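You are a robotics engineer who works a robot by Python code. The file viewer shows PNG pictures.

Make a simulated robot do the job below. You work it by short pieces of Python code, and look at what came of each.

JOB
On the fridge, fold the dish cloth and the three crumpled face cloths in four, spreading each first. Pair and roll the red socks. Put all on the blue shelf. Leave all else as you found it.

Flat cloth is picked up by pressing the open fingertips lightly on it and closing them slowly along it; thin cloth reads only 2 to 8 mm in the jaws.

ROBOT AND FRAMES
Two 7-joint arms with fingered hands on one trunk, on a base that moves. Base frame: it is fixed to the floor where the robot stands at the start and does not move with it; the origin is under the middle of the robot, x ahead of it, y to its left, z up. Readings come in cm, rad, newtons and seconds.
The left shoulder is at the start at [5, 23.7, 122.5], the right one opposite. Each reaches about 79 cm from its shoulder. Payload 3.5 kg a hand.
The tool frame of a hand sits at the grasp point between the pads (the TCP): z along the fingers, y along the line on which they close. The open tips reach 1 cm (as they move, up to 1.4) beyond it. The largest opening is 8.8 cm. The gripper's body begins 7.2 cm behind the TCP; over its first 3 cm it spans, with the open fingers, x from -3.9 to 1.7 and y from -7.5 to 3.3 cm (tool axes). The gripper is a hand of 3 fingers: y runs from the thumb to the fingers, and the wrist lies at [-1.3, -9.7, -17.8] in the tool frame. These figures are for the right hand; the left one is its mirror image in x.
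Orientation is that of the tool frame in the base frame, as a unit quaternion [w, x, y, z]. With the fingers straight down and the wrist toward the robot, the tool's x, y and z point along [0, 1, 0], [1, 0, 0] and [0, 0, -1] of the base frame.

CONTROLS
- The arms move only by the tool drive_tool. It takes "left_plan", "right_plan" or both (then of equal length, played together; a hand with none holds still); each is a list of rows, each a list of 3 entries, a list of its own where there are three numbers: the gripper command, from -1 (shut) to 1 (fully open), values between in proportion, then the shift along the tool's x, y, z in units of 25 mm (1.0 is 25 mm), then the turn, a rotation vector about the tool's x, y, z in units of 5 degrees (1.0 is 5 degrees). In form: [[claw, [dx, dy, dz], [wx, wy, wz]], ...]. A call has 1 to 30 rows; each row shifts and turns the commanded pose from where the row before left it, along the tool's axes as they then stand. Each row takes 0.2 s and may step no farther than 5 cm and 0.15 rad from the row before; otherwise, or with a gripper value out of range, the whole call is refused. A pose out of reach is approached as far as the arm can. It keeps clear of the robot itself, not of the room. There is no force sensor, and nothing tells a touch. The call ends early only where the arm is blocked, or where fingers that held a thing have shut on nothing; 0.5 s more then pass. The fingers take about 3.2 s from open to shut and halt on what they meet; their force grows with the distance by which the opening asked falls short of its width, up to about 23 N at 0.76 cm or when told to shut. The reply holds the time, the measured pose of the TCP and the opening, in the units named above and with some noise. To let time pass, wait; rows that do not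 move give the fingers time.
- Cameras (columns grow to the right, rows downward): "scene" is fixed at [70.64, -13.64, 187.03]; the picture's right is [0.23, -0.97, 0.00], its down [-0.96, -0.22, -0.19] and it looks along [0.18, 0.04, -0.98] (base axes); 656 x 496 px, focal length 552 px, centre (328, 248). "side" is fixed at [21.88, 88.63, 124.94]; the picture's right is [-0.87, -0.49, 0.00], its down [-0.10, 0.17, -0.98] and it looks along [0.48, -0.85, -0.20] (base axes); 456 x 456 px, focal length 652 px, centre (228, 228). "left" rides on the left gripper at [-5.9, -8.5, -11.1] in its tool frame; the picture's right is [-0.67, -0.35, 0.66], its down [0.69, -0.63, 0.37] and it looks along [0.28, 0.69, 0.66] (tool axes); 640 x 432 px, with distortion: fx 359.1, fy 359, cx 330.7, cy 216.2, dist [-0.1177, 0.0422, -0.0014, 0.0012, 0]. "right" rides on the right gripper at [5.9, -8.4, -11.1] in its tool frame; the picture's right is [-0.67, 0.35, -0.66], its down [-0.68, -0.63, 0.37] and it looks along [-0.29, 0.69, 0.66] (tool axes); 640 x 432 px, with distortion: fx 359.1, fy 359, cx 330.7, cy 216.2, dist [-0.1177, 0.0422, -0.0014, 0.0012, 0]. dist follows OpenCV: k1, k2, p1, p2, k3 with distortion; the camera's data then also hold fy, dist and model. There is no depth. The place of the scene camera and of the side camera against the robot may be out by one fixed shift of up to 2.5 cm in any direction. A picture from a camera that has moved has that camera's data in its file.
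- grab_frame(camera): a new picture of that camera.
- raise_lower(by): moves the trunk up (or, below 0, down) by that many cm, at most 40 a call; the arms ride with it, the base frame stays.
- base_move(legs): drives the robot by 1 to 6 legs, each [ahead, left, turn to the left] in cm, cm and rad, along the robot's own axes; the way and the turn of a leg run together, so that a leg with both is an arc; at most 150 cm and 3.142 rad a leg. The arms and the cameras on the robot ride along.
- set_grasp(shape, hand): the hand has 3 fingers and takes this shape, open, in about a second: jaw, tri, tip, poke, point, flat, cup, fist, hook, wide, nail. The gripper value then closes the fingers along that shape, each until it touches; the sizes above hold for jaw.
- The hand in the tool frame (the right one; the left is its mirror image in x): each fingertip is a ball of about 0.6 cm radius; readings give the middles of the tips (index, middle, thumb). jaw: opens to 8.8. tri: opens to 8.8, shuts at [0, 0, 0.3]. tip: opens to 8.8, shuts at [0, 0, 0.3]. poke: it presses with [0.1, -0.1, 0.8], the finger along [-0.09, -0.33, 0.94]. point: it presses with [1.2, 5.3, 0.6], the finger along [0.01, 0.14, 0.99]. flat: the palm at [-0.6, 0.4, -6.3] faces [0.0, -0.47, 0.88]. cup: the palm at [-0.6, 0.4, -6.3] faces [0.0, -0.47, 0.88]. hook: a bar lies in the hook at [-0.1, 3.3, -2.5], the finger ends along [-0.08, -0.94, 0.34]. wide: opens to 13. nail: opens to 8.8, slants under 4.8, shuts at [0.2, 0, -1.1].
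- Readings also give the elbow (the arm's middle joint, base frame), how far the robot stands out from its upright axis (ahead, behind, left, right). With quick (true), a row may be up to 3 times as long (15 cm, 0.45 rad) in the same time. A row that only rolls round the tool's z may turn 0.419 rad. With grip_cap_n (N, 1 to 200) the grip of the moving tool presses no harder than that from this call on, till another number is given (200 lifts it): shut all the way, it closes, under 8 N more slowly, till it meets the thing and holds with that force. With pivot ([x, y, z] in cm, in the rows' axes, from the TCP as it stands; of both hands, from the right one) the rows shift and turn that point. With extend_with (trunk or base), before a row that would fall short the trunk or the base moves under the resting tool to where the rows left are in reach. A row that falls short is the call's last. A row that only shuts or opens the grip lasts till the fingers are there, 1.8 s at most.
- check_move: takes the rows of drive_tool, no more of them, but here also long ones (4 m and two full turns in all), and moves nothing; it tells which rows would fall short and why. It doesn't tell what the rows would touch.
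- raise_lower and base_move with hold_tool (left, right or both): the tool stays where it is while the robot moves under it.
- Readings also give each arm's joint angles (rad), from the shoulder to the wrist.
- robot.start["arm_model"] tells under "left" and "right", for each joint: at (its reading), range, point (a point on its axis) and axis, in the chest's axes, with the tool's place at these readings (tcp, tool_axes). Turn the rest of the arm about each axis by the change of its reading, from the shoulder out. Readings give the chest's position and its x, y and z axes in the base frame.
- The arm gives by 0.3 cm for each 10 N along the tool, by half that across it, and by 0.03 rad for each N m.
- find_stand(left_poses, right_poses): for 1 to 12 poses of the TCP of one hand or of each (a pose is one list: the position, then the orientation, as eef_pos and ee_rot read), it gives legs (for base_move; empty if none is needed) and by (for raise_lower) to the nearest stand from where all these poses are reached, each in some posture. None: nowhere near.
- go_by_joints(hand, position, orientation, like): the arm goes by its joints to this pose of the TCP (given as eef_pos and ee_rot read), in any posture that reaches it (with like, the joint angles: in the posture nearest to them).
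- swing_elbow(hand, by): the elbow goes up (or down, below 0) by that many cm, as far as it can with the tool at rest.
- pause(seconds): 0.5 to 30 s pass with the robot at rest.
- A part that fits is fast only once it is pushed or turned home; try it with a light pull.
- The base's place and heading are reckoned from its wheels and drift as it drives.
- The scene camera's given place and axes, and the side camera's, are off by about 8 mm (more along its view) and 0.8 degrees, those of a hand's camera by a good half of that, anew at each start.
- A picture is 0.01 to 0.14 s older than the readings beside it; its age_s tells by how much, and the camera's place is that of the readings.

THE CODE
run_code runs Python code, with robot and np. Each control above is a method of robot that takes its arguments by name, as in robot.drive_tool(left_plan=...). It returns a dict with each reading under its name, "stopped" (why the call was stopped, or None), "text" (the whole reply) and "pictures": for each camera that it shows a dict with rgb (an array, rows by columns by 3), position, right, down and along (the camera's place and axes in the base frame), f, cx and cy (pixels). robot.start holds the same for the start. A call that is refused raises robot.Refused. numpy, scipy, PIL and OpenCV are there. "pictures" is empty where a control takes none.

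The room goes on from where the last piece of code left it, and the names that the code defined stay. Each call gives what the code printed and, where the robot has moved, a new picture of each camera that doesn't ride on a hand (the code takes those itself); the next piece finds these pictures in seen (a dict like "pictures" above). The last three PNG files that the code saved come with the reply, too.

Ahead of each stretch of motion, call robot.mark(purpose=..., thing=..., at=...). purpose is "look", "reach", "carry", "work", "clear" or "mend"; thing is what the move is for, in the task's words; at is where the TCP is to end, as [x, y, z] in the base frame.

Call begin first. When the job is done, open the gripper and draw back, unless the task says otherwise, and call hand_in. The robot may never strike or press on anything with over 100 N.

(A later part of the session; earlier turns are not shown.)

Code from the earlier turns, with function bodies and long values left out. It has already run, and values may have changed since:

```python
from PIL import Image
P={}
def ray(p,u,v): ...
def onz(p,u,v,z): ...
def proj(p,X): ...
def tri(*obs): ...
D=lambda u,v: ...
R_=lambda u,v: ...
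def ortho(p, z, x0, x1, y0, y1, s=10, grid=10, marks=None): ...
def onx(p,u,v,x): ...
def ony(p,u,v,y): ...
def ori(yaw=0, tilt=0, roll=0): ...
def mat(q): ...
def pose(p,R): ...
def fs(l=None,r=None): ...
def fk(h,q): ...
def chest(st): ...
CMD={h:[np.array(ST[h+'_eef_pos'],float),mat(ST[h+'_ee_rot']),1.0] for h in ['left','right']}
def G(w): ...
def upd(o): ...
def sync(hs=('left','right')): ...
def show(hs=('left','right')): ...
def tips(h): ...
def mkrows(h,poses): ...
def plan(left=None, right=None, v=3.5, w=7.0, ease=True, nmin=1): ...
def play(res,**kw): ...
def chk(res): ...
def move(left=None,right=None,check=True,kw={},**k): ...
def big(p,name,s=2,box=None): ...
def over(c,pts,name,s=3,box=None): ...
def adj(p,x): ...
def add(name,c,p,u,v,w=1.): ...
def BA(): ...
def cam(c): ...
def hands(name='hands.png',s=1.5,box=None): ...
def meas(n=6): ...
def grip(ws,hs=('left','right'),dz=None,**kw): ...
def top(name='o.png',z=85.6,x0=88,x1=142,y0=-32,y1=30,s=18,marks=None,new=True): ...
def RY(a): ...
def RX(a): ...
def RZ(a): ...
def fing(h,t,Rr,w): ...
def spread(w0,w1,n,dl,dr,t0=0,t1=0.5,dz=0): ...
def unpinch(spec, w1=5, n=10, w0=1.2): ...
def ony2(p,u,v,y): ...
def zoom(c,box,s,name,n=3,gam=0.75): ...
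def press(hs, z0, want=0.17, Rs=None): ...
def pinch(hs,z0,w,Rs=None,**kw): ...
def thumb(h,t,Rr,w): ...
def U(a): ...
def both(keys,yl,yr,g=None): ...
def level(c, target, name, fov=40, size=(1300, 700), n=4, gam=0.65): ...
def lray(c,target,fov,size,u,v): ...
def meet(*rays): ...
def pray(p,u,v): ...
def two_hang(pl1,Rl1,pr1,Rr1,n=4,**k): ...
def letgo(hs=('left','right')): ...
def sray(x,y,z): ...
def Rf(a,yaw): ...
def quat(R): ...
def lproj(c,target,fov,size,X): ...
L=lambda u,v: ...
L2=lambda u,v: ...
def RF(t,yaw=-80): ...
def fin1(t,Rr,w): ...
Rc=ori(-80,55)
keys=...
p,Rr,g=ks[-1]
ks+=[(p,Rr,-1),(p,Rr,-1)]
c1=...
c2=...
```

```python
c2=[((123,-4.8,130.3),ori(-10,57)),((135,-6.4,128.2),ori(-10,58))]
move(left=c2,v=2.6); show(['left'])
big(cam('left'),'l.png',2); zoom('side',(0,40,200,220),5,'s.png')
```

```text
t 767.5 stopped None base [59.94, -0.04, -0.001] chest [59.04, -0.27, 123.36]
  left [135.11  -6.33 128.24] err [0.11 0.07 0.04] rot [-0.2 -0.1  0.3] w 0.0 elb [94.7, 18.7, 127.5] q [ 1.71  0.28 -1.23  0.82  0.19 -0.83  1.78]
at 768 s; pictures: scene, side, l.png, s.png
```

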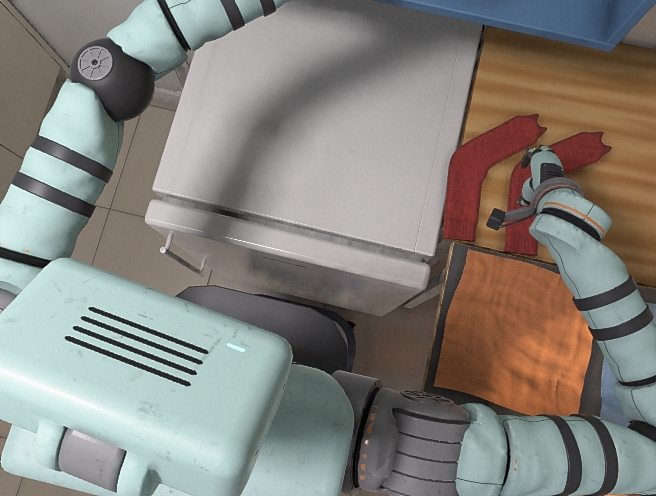

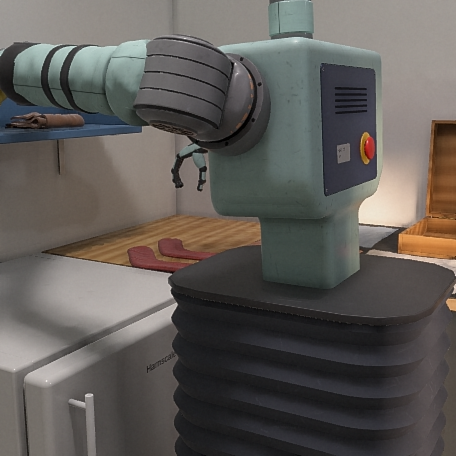

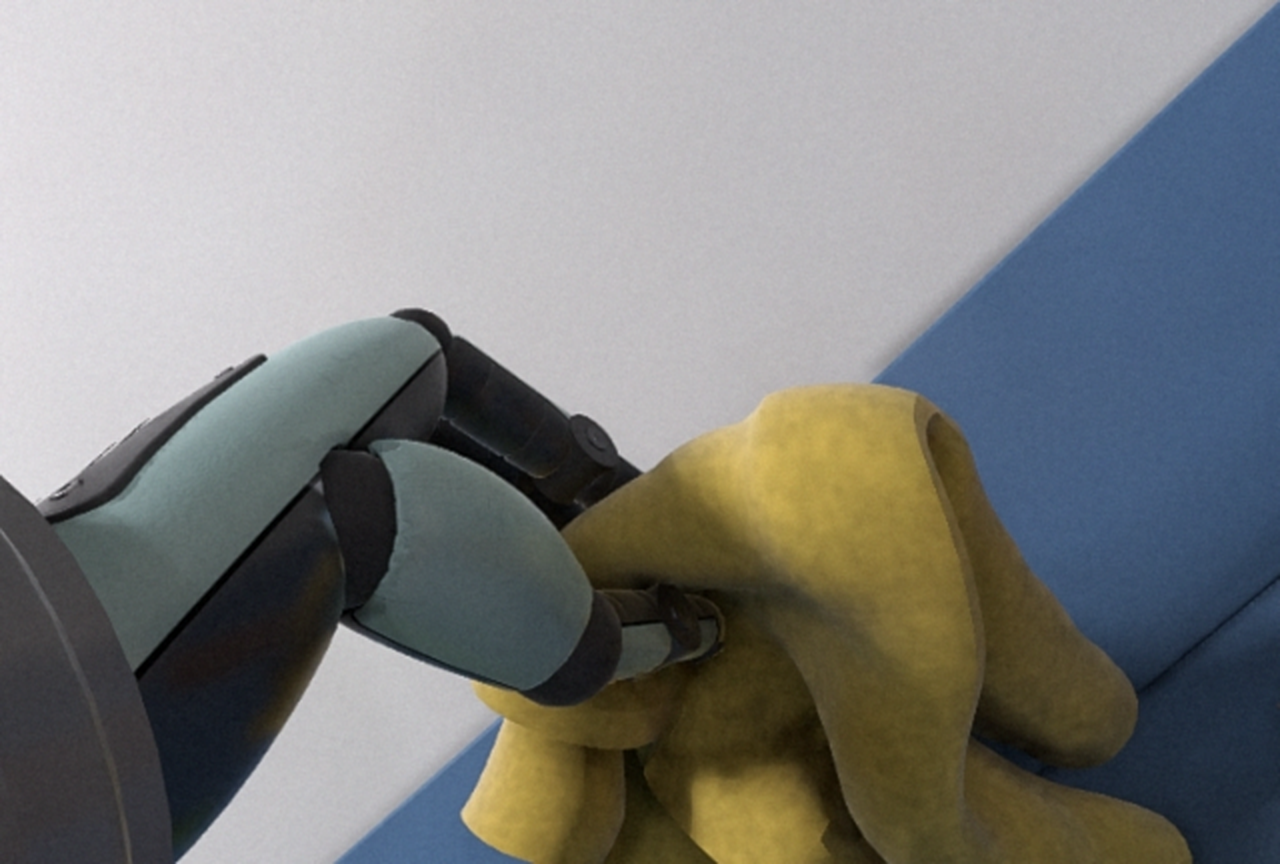

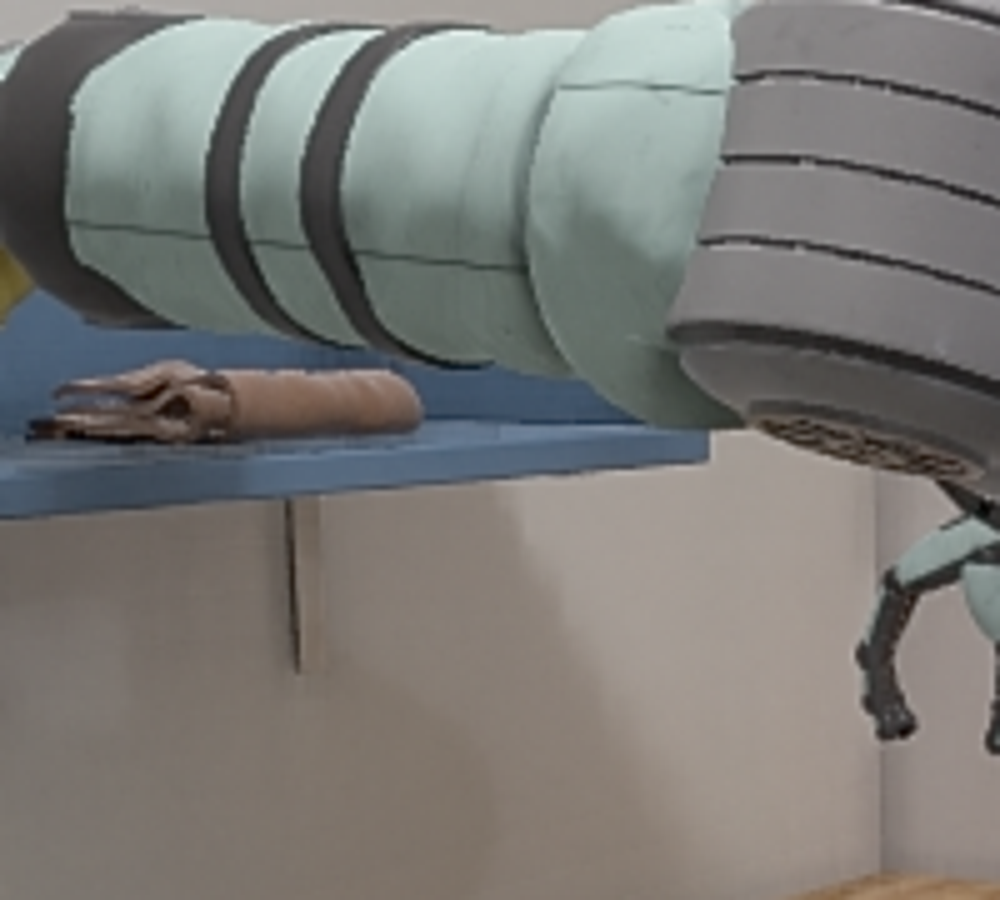

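```python
Y=-9
c3=[((134.3,-6.3,126.3),ori(Y,57)),((132.8,-6.0,124.5),ori(Y,55)),((130.3,-5.6,122.6),ori(Y,50)),((128.0,-5.3,120.6),ori(Y,45)),((127.0,-5.2,119.5),ori(Y,43))]
move(left=c3,v=1.6); show(['left']); t0=tips('left'); print(t0)
big(cam('left'),'l.png',2); zoom('side',(0,40,200,220),5,'s.png')
```

```text
t 770.3 stopped None base [59.94, -0.04, -0.001] chest [59.01, -0.25, 123.29]
  left [127.06  -5.12 119.61] err [0.06 0.08 0.11] rot [-0.2 -0.4  0. ] w 0.0 elb [95.1, 25.0, 124.5] q [ 1.56  0.46 -1.2   1.36  0.54 -1.26  1.76]
[[127.51  -5.7  119.64]
 [127.88  -4.02 119.64]
 [126.34  -4.79 118.57]]
at 770 s; pictures: scene, side, l.png, s.png
```

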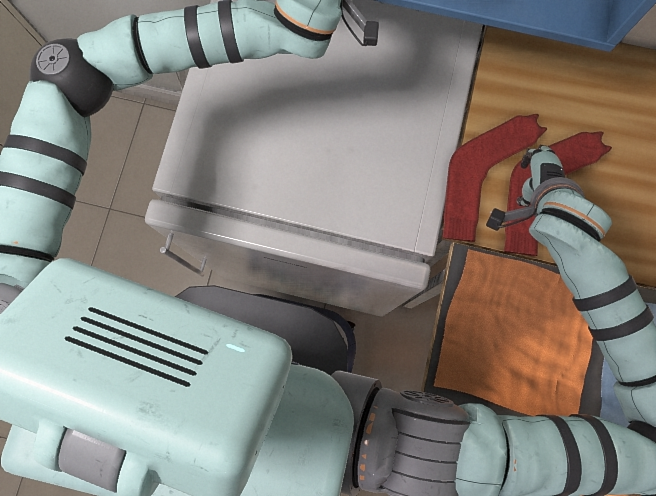

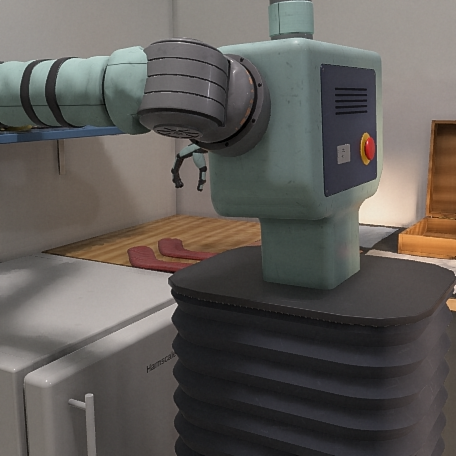

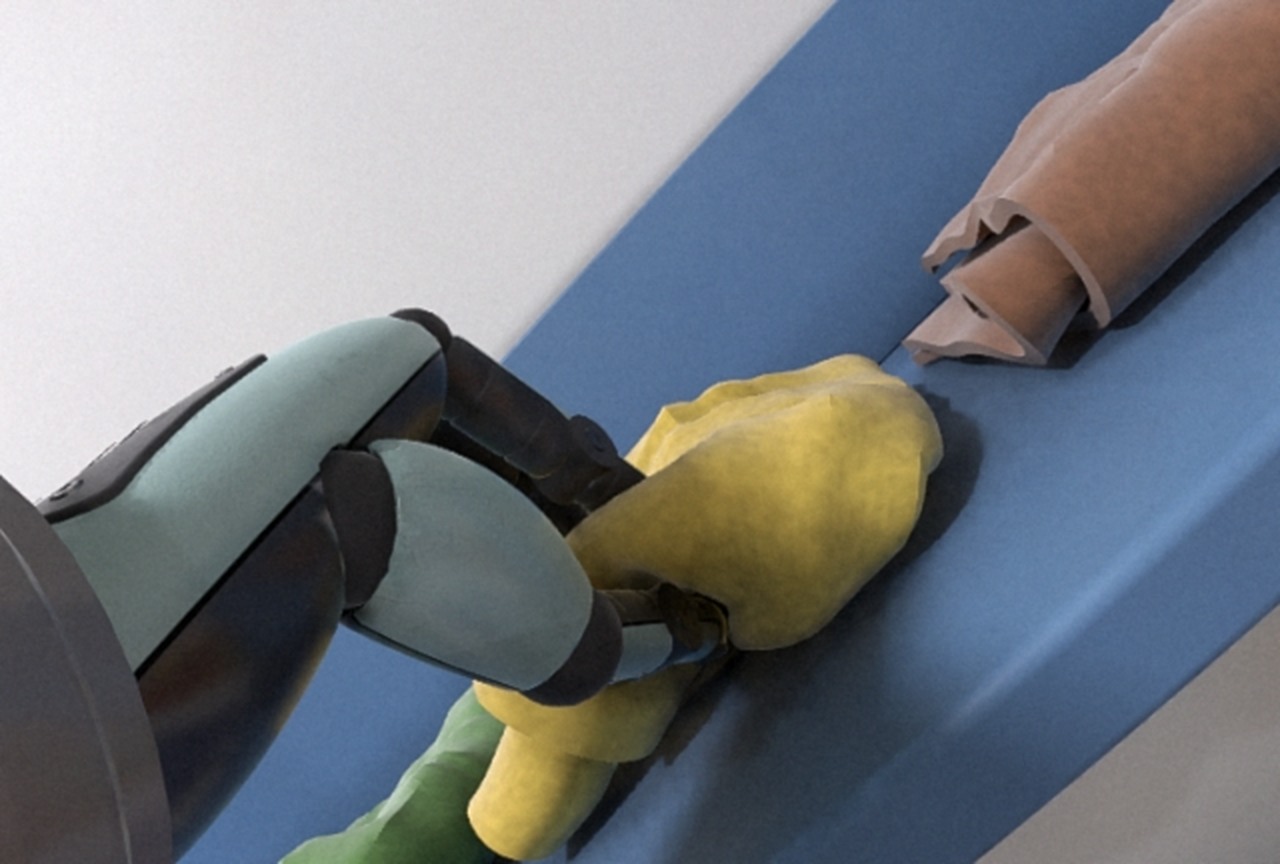

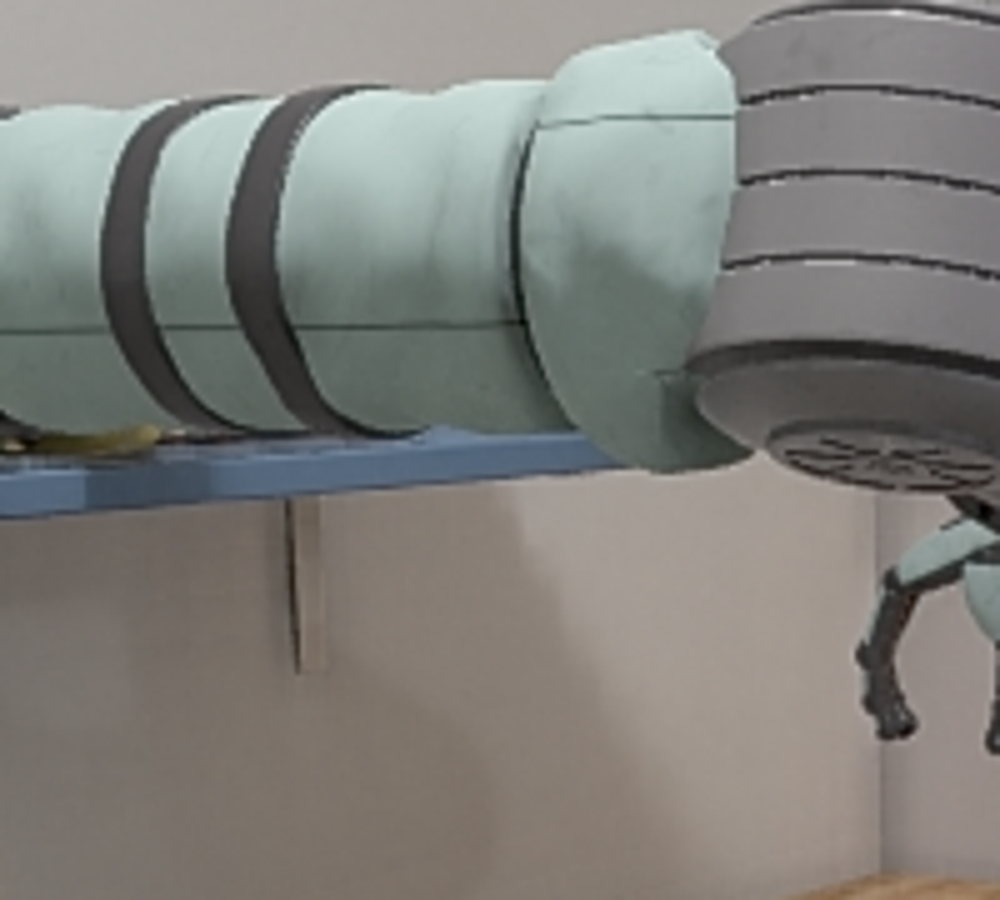

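```python
robot.mark(purpose='clear',thing='yellow face cloth',at=[118,2,131])
Rr=ori(Y,43); tt=np.array([126.35,-4.9,118.3])
ks=[thumb('left',tt,Rr,w) for w in np.linspace(0.8,6,11)]
ks+=[thumb('left',tt+[-d,0.15*d,0.02*d],Rr,6) for d in (0.5,1.3,2.3,3.4,4.5)]
play({'left':ks})
move(left=[((121,-3.5,124.5),ori(Y,35)),((119,-2,131),ori(-10,15))],v=3.0); show(['left'])
big(cam('left'),'l.png',2); ortho(P['left'],118.8,114,146,-30,24,22,grid=5).save('o.png')
```

```text
t 775.8 stopped None base [59.94, -0.04, -0.001] chest [59.01, -0.26, 123.34]
  left [119.02  -1.99 130.94] err [ 0.02  0.01 -0.06] rot [-0.2 -0.2  0.2] w 5.76 elb [93.7, 25.6, 134.0] q [ 1.82  0.56 -0.96  1.32  1.52 -1.75  1.48]
at 776 s; pictures: scene, side, l.png, o.png
```

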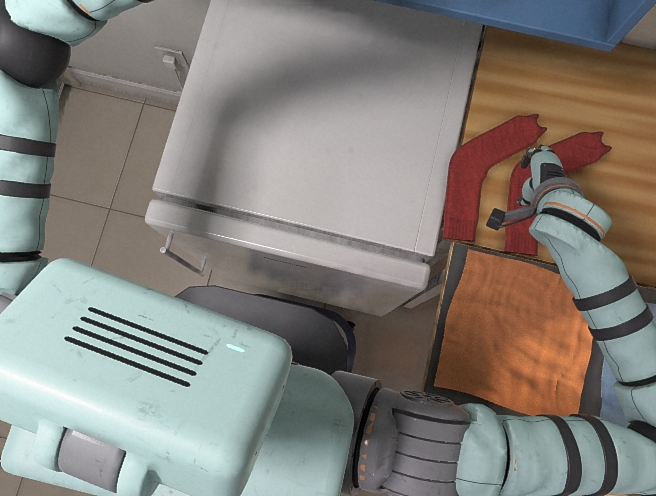

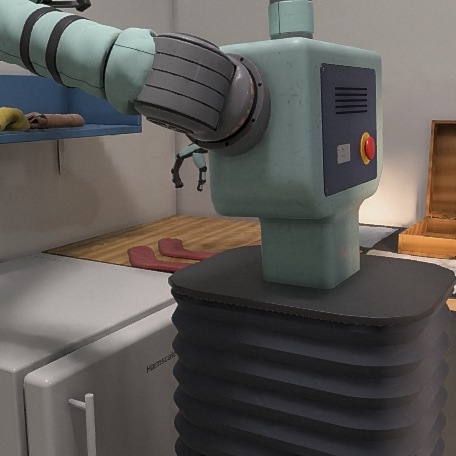

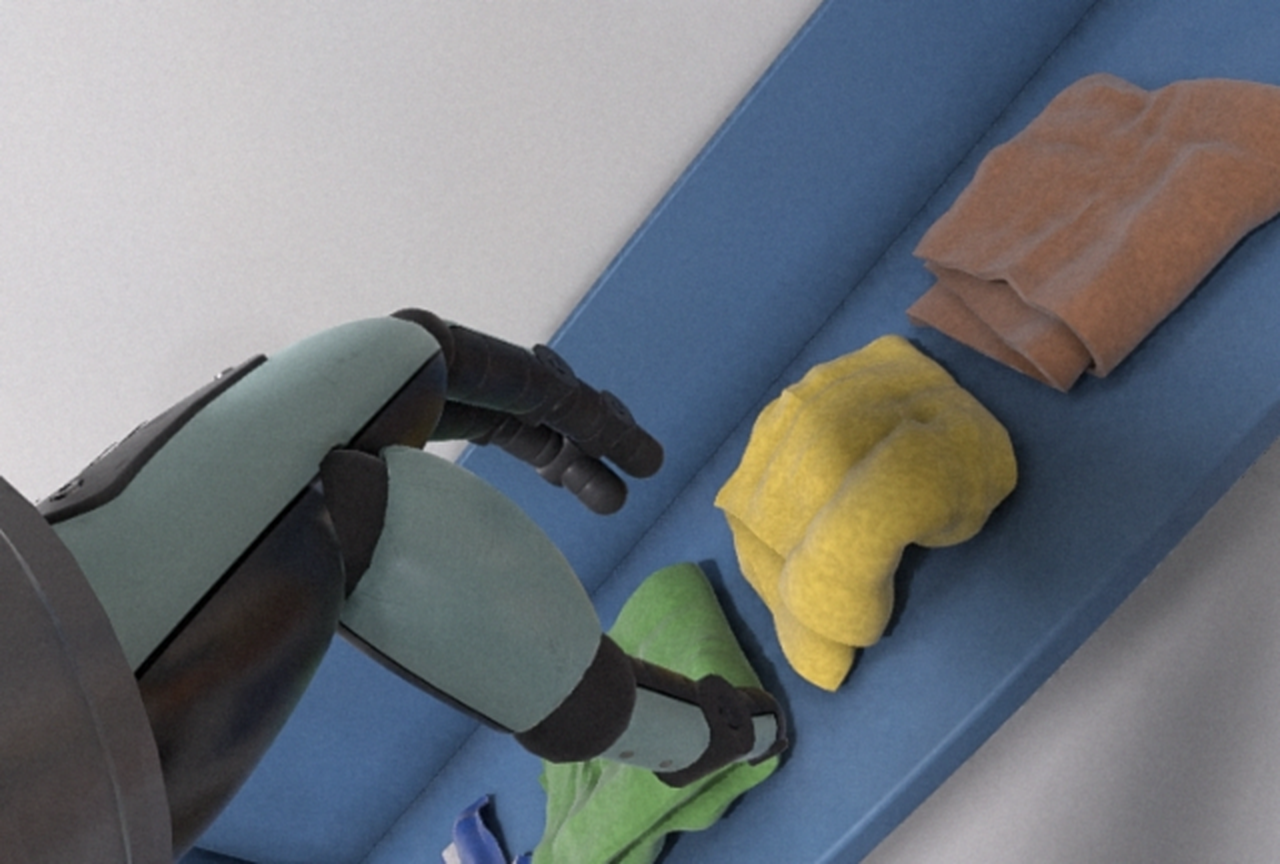

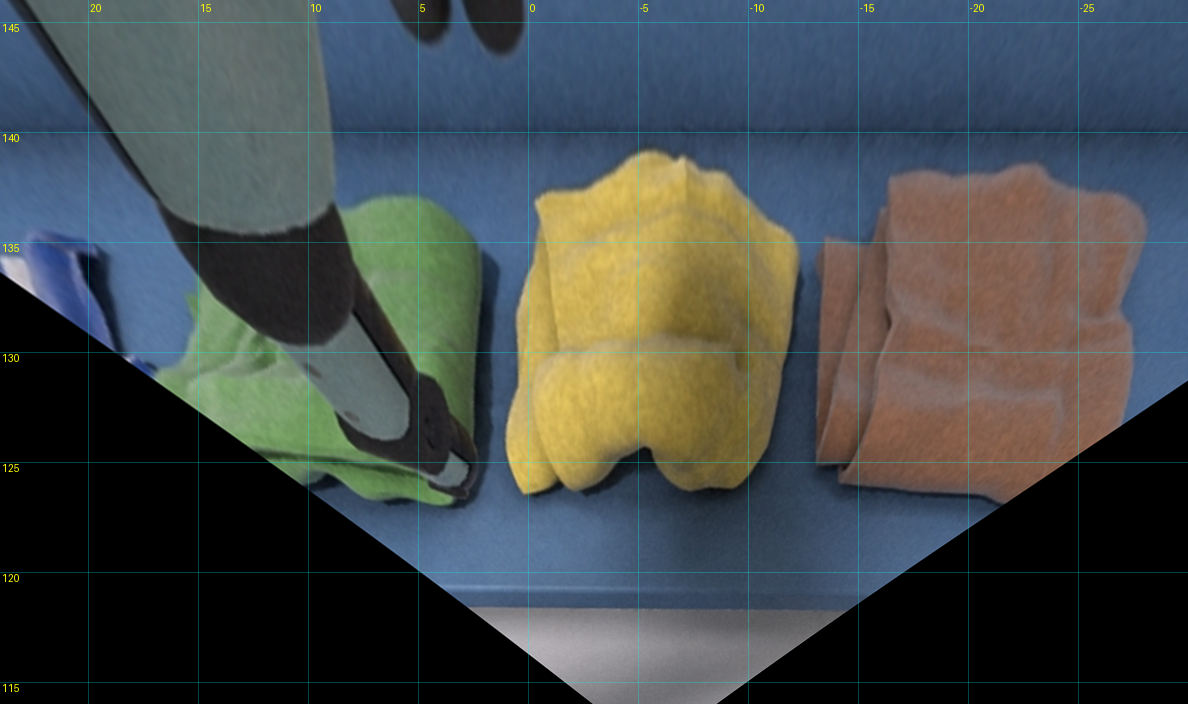

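```python
level('left',(130,-5.5,119),'l.png',fov=50,size=(1200,900)); zoom('side',(0,90,110,150),10,'s.png',n=6)
print(P['left']['position'])
print(proj(P['side'],[[125,-10,117.2],[125,-10,121],[130,-5,121],[125,-26,117.2],[125,-26,120]]))
```

```text
[106.99  -6.1  139.65]
[[ 29.75 129.68]
 [ 28.57 111.01]
 [ -7.85 111.35]
 [ 82.09 126.08]
 [ 81.51 113.61]]
at 776 s; pictures: l.png, s.png
```

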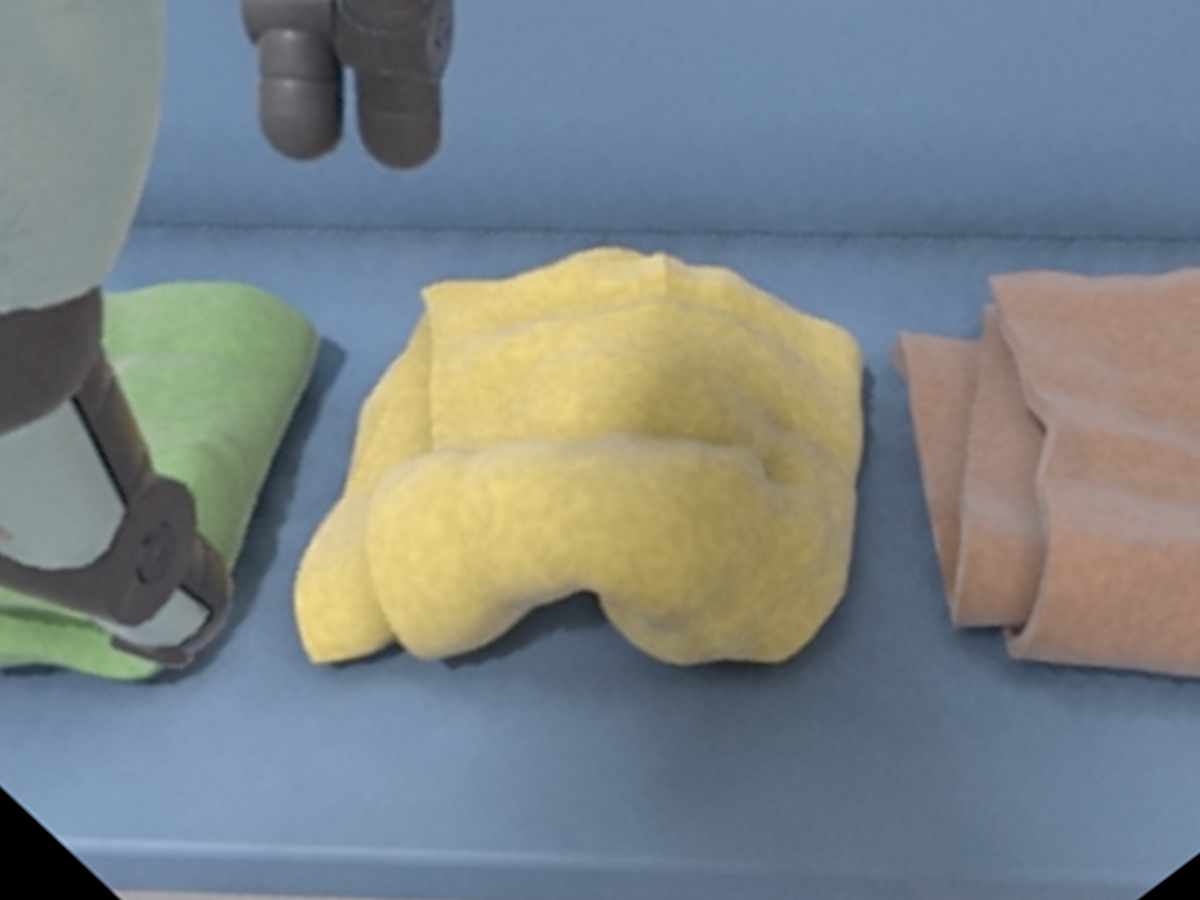

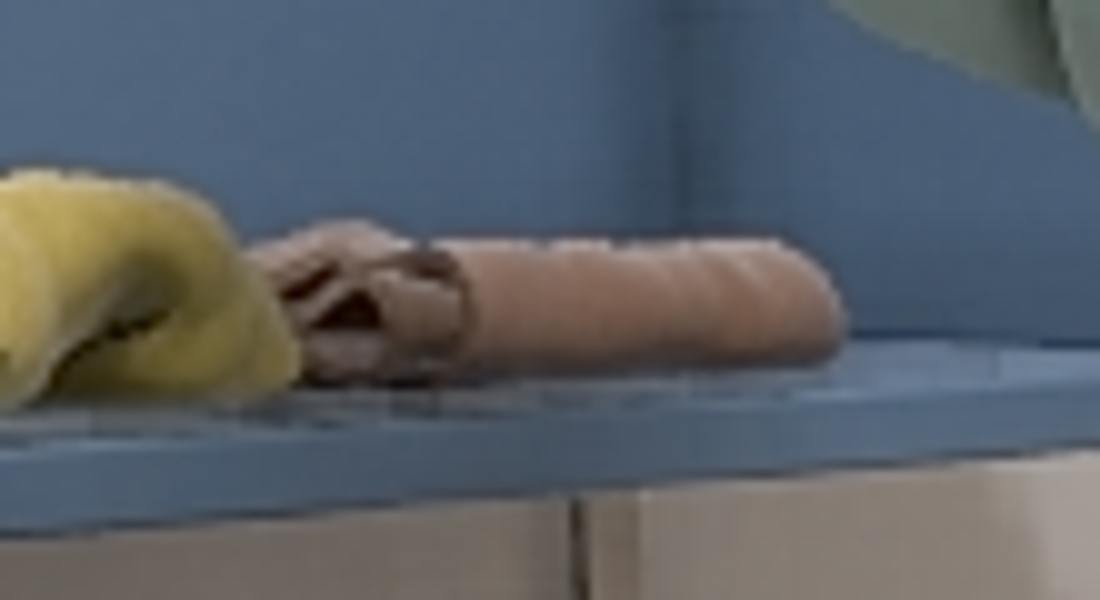

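```python
robot.mark(purpose='work',thing='yellow face cloth',at=[128.3,-5.4,119.6])
Rp=ori(-15,22)
res=plan(left=[((127.5,-5.2,125.5),Rp,G(2.0)),((128.3,-5.4,122.8),Rp),((128.3,-5.4,119.9),Rp)],v=2.0)
if chk(res): play(res)
show(['left']); print(tips('left'))
level('left',(130,-5.5,119),'l.png',fov=70,size=(1200,900)); zoom('side',(0,90,110,150),10,'s.png',n=4)
```

```text
t 778.2 stopped None base [59.94, -0.04, -0.001] chest [58.94, -0.25, 123.27]
  left [128.3   -5.36 120.09] err [0.   0.04 0.19] rot [-0.4 -0.4  0.3] w 1.94 elb [95.0, 21.6, 127.2] q [ 1.66  0.37 -1.05  1.01  1.09 -1.19  1.19]
[[129.76  -6.22 120.34]
 [130.04  -4.92 120.42]
 [127.    -5.11 119.44]]
at 778 s; pictures: scene, side, l.png, s.png
```

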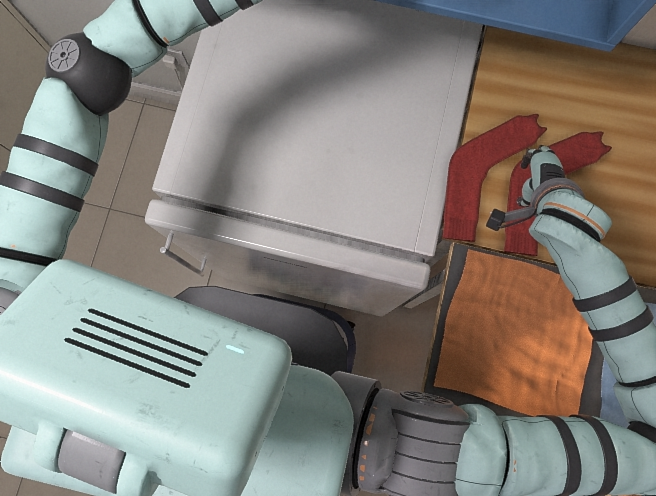

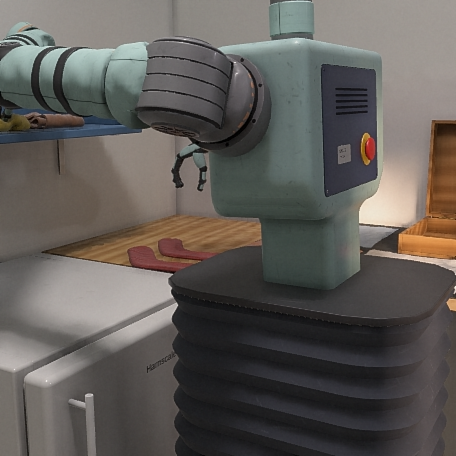

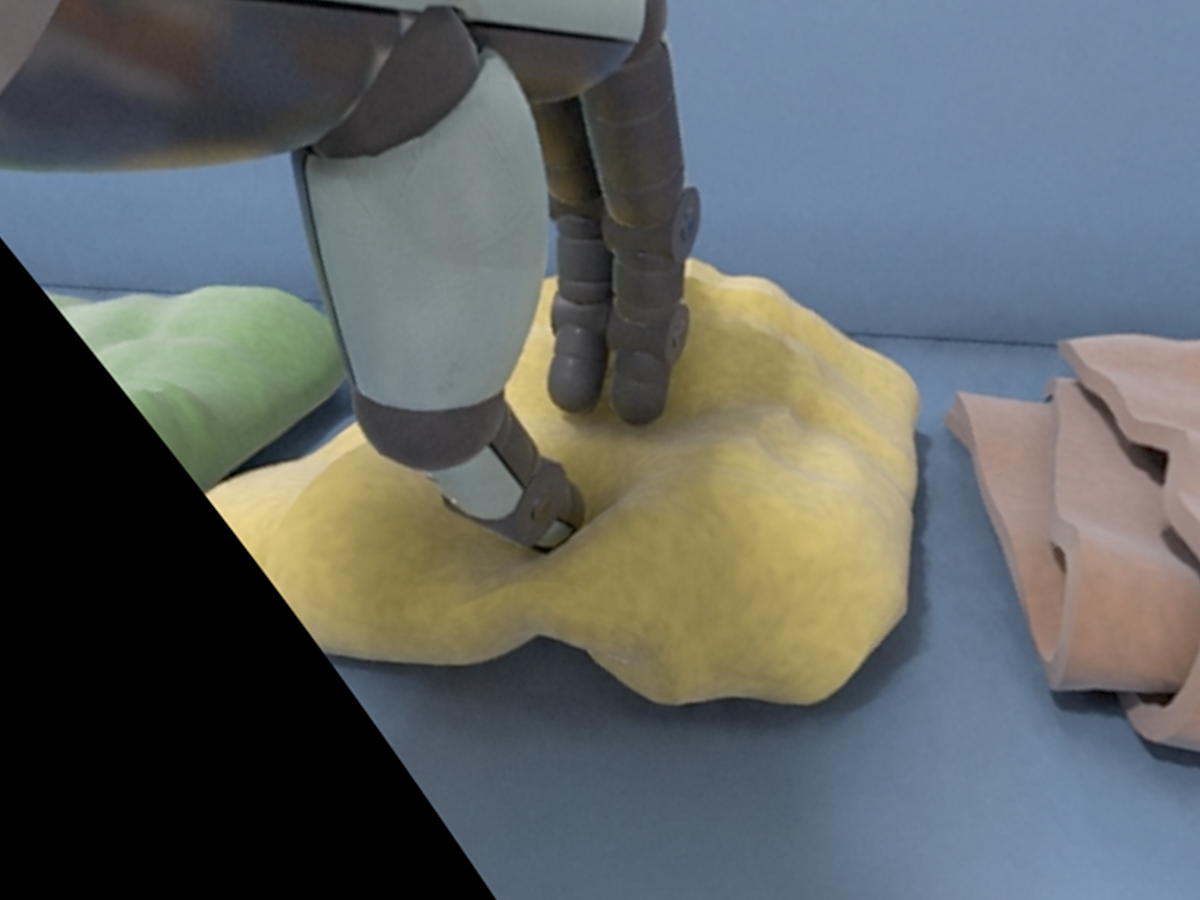

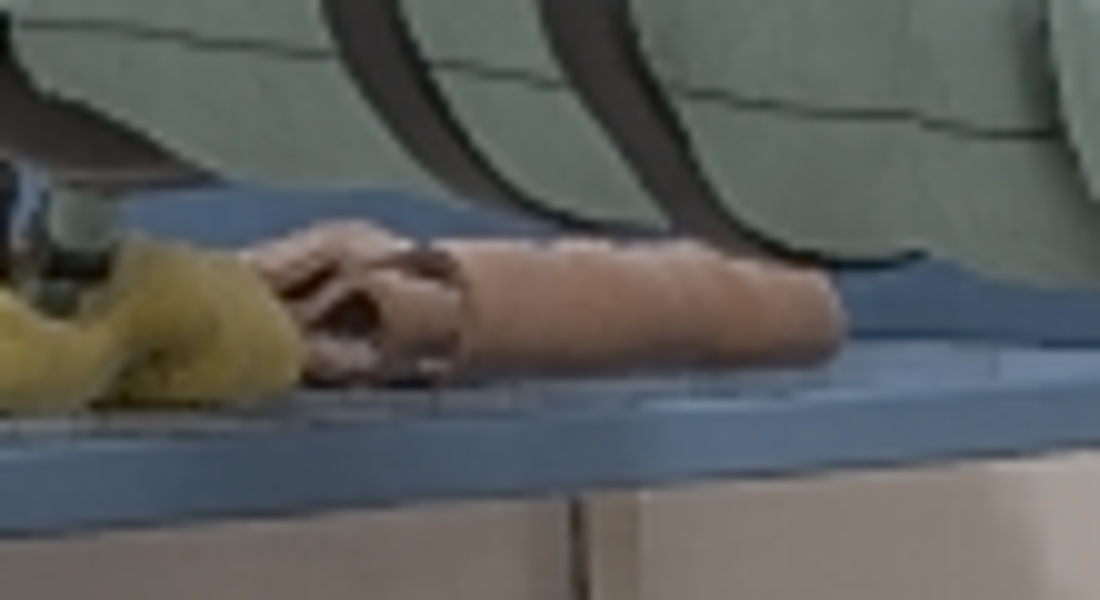

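```python
move(left=[((128.3,-5.4,122),Rp),((127,-4.5,127),ori(-15,18))],v=2.5)
level('left',(130,-5.5,119),'l.png',fov=60,size=(1200,900)); zoom('side',(0,90,110,150),10,'s.png',n=4)
ortho(P['left'],118.8,114,146,-30,24,22,grid=5).save('o.png')
```

```text
at 780 s; pictures: scene, side, l.png, s.png, o.png
```

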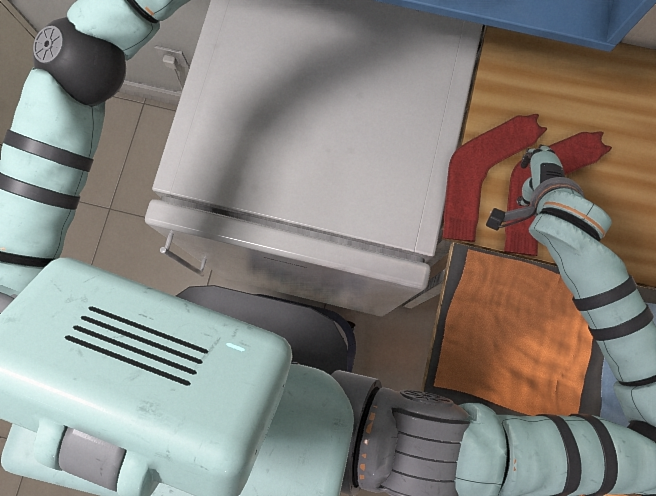

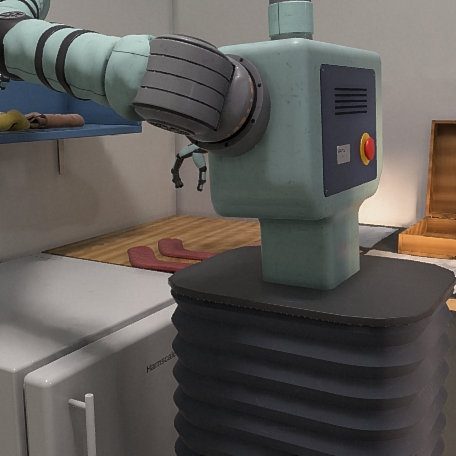

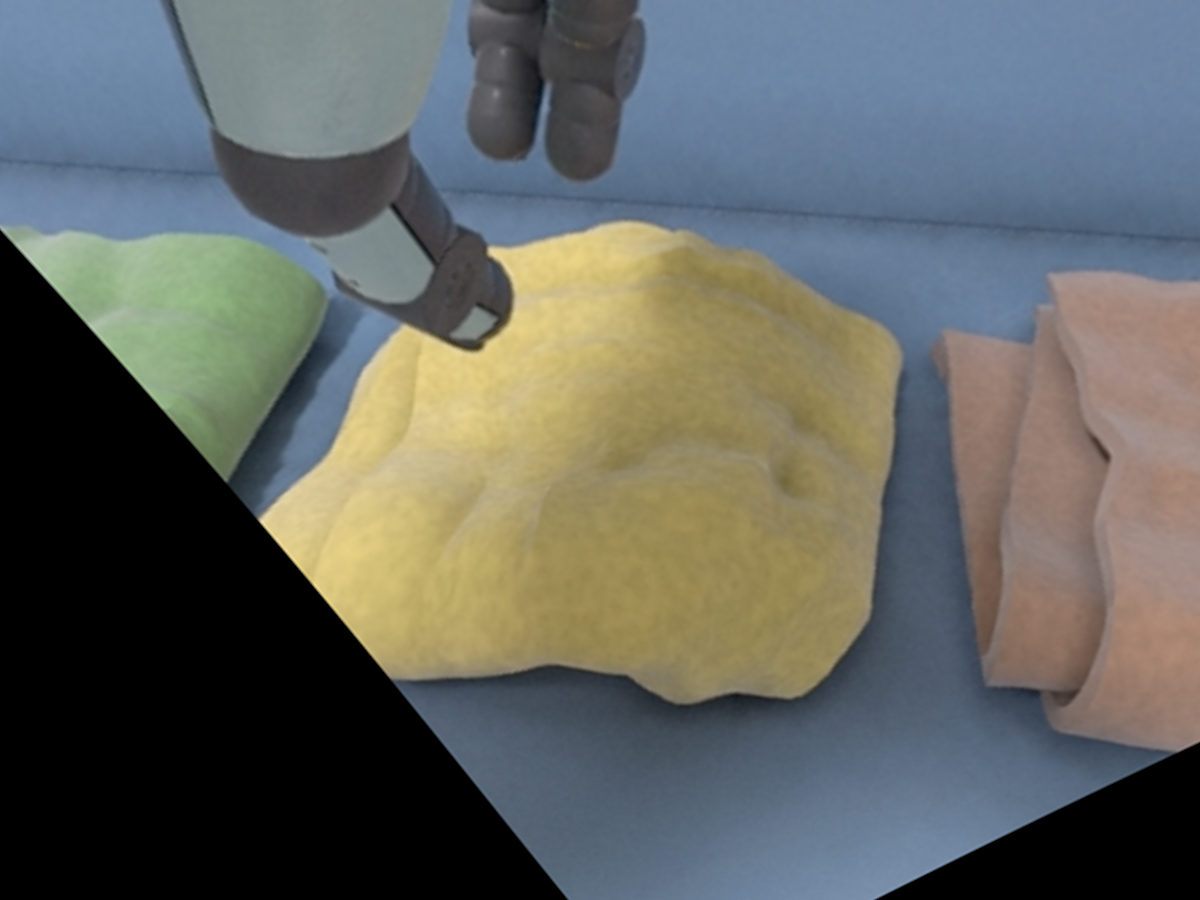

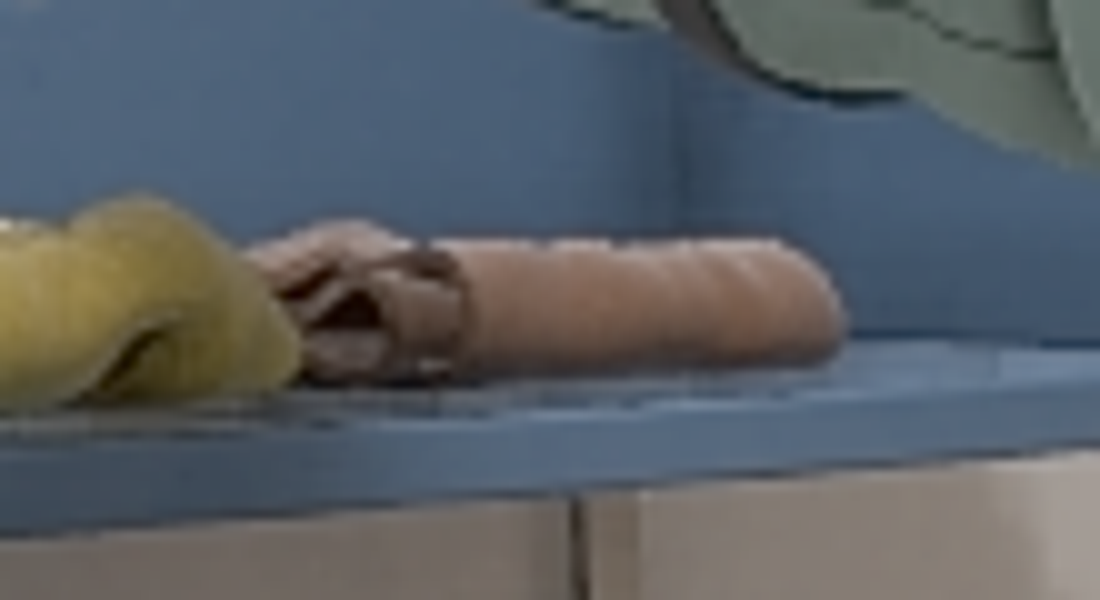

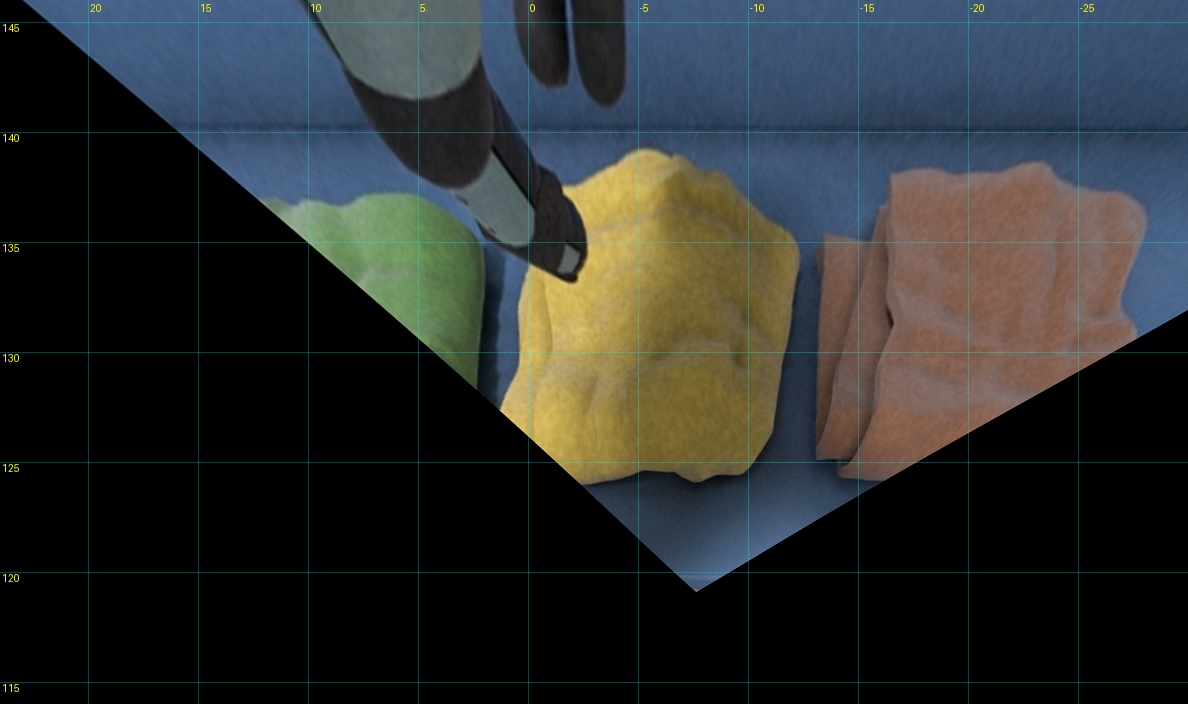

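```python
robot.mark(purpose='work',thing='yellow face cloth',at=[129.5,-9.6,119.4])
Rl=ori(-38,22); Rr=ori(38,20)
pl=CMD['left'][0]
res=plan(left=[((127.5,-2.5,127),ori(-25,20),G(1.0)),((128.5,-1,126),ori(-35,22)),((129.3,-2.0,124),Rl),((129.5,-2.3,121.3),Rl)],
         right=[((108,-31,118),ori(10,10),G(1.0)),((119,-19,126.5),ori(28,18)),((128.8,-10.3,124),Rr),((129.5,-9.7,121.3),Rr)],v=4.0)
if chk(res): play(res)
show(['left','right']); hands('hands.png',1.2)
```

```text
t 783.2 stopped None base [59.94, -0.04, -0.001] chest [59.21, -0.1, 123.25]
  left [129.62  -2.17 121.35] err [0.12 0.13 0.05] rot [-0.5 -0.1  0.2] w 1.04 elb [95.1, 24.3, 125.6] q [ 1.57  0.42 -0.8   0.89  1.46 -1.02  0.34]
  right [129.52 -10.05 120.97] err [ 0.02 -0.35 -0.33] rot [-0.2 -0.1 -0.3] w 1.0 elb [94.1, -30.6, 122.1] q [ 1.39  0.56 -0.48  1.02  1.5  -1.29  0.21]
at 783 s; pictures: scene, side, hands.png
```

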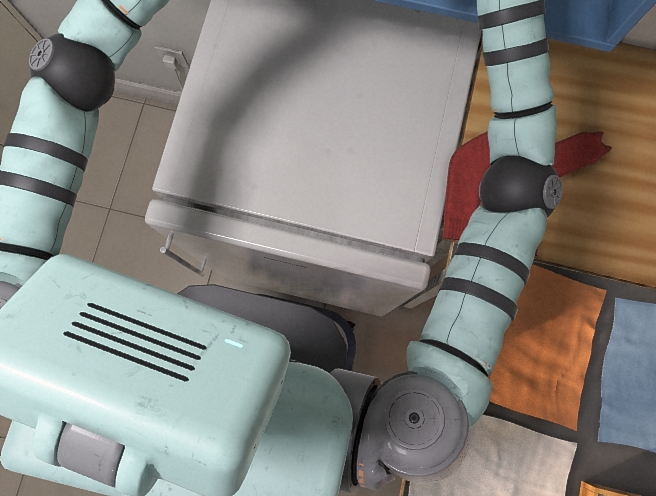

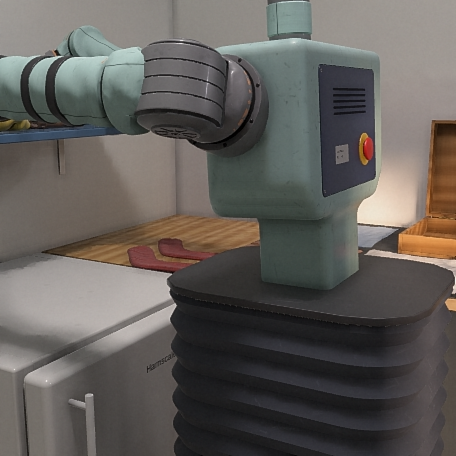

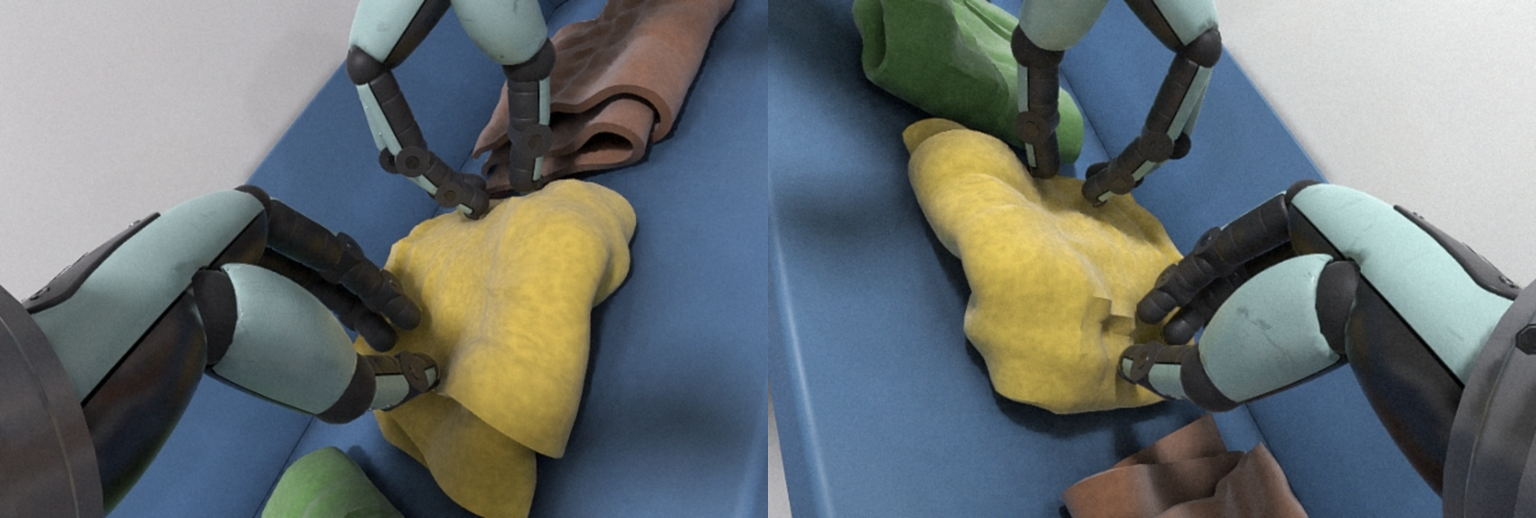

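```python
move(left=[((129.0,-3.2,120.2),Rl)],right=[((129.0,-9.4,120.4),Rr)],v=1.5)
press(['left','right'],{'left':119.7,'right':119.7})
zl=CMD['left'][0][2]; zr=CMD['right'][0][2]
move(left=[((129.0,-2.0,zl+0.05),Rl)],right=[((129.0,-10.7,zr+0.05),Rr)],v=0.35)
show(['left','right']); hands('hands.png',1.2)
```

```text
press {'left': (119.74, np.float64(0.04)), 'right': (119.69, np.float64(-0.01))}
  press {'left': (119.58, np.float64(0.08)), 'right': (119.53, np.float64(0.03))}
  press {'left': (119.38, np.float64(0.08)), 'right': (119.35, np.float64(0.05))}
  press {'left': (119.23, np.float64(0.13)), 'right': (119.12, np.float64(0.02))}
  press {'left': (119.24, np.float64(0.14)), 'right': (118.97, np.float64(0.07))}
  press {'left': (119.24, np.float64(0.14)), 'right': (118.8, np.float64(0.1))}
  tips left [[129.28, -4.05, 119.26], [130.17, -2.87, 119.16], [128.75, -3.08, 119.05]]
  tips right [[129.59, -8.68, 118.94], [130.34, -9.84, 118.87], [128.23, -10.53, 118.2]]
t 791.7 stopped None base [59.94, -0.04, -0.001] chest [59.16, -0.15, 123.15]
  left [129.08  -2.06 119.27] err [ 0.08 -0.06  0.19] rot [-0.6 -0.2  0.2] w 0.4 elb [95.1, 25.6, 124.4] q [ 1.53  0.46 -0.85  0.96  1.45 -0.98  0.38]
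  right [129.01 -11.12 118.74] err [ 0.01 -0.42 -0.38] rot [-0.1 -0.2 -0.3] w 0.48 elb [93.5, -31.9, 120.2] q [ 1.32  0.58 -0.47  1.09  1.49 -1.27  0.21]
at 792 s; pictures: scene, side, hands.png
```

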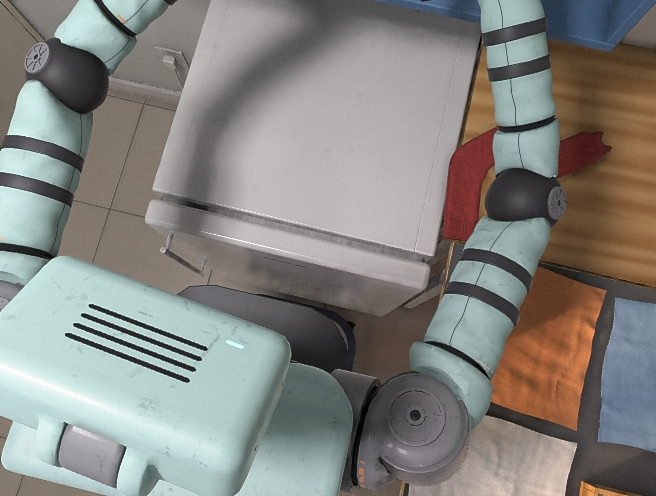

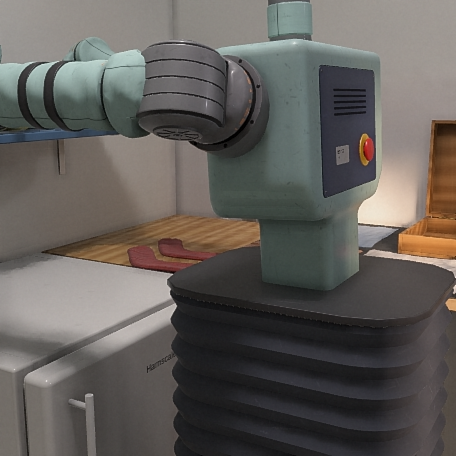

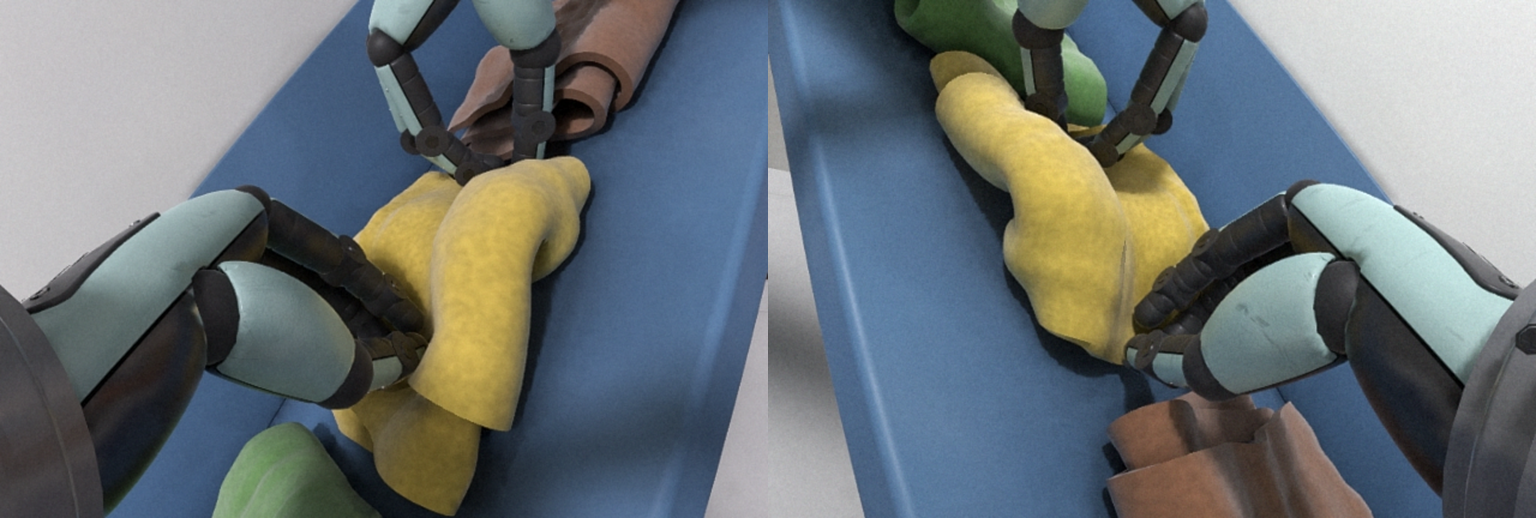

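```python
move(left=[((129,-2.0,121.5),Rl),((126.5,0,126),ori(-30,18))],right=[((129,-10.7,121.5),Rr),((126.5,-12.5,126.5),ori(30,16))],v=2.5)
a=level('left',(130,-5.5,119),None,fov=62,size=(800,700)); b=level('right',(130,-5.5,119),None,fov=62,size=(800,700))
Image.fromarray(np.hstack([np.array(a),np.array(b)])).save('l.png'); zoom('side',(0,90,110,150),10,'s.png',n=4)
a=ortho(P['left'],118.8,118,142,-18,8,28,grid=5); b=ortho(P['right'],118.8,118,142,-18,8,28,grid=5)
Image.fromarray(np.hstack([np.array(a),np.array(b)])).save('o.png')
```

```text
at 793 s; pictures: scene, side, l.png, s.png, o.png
```

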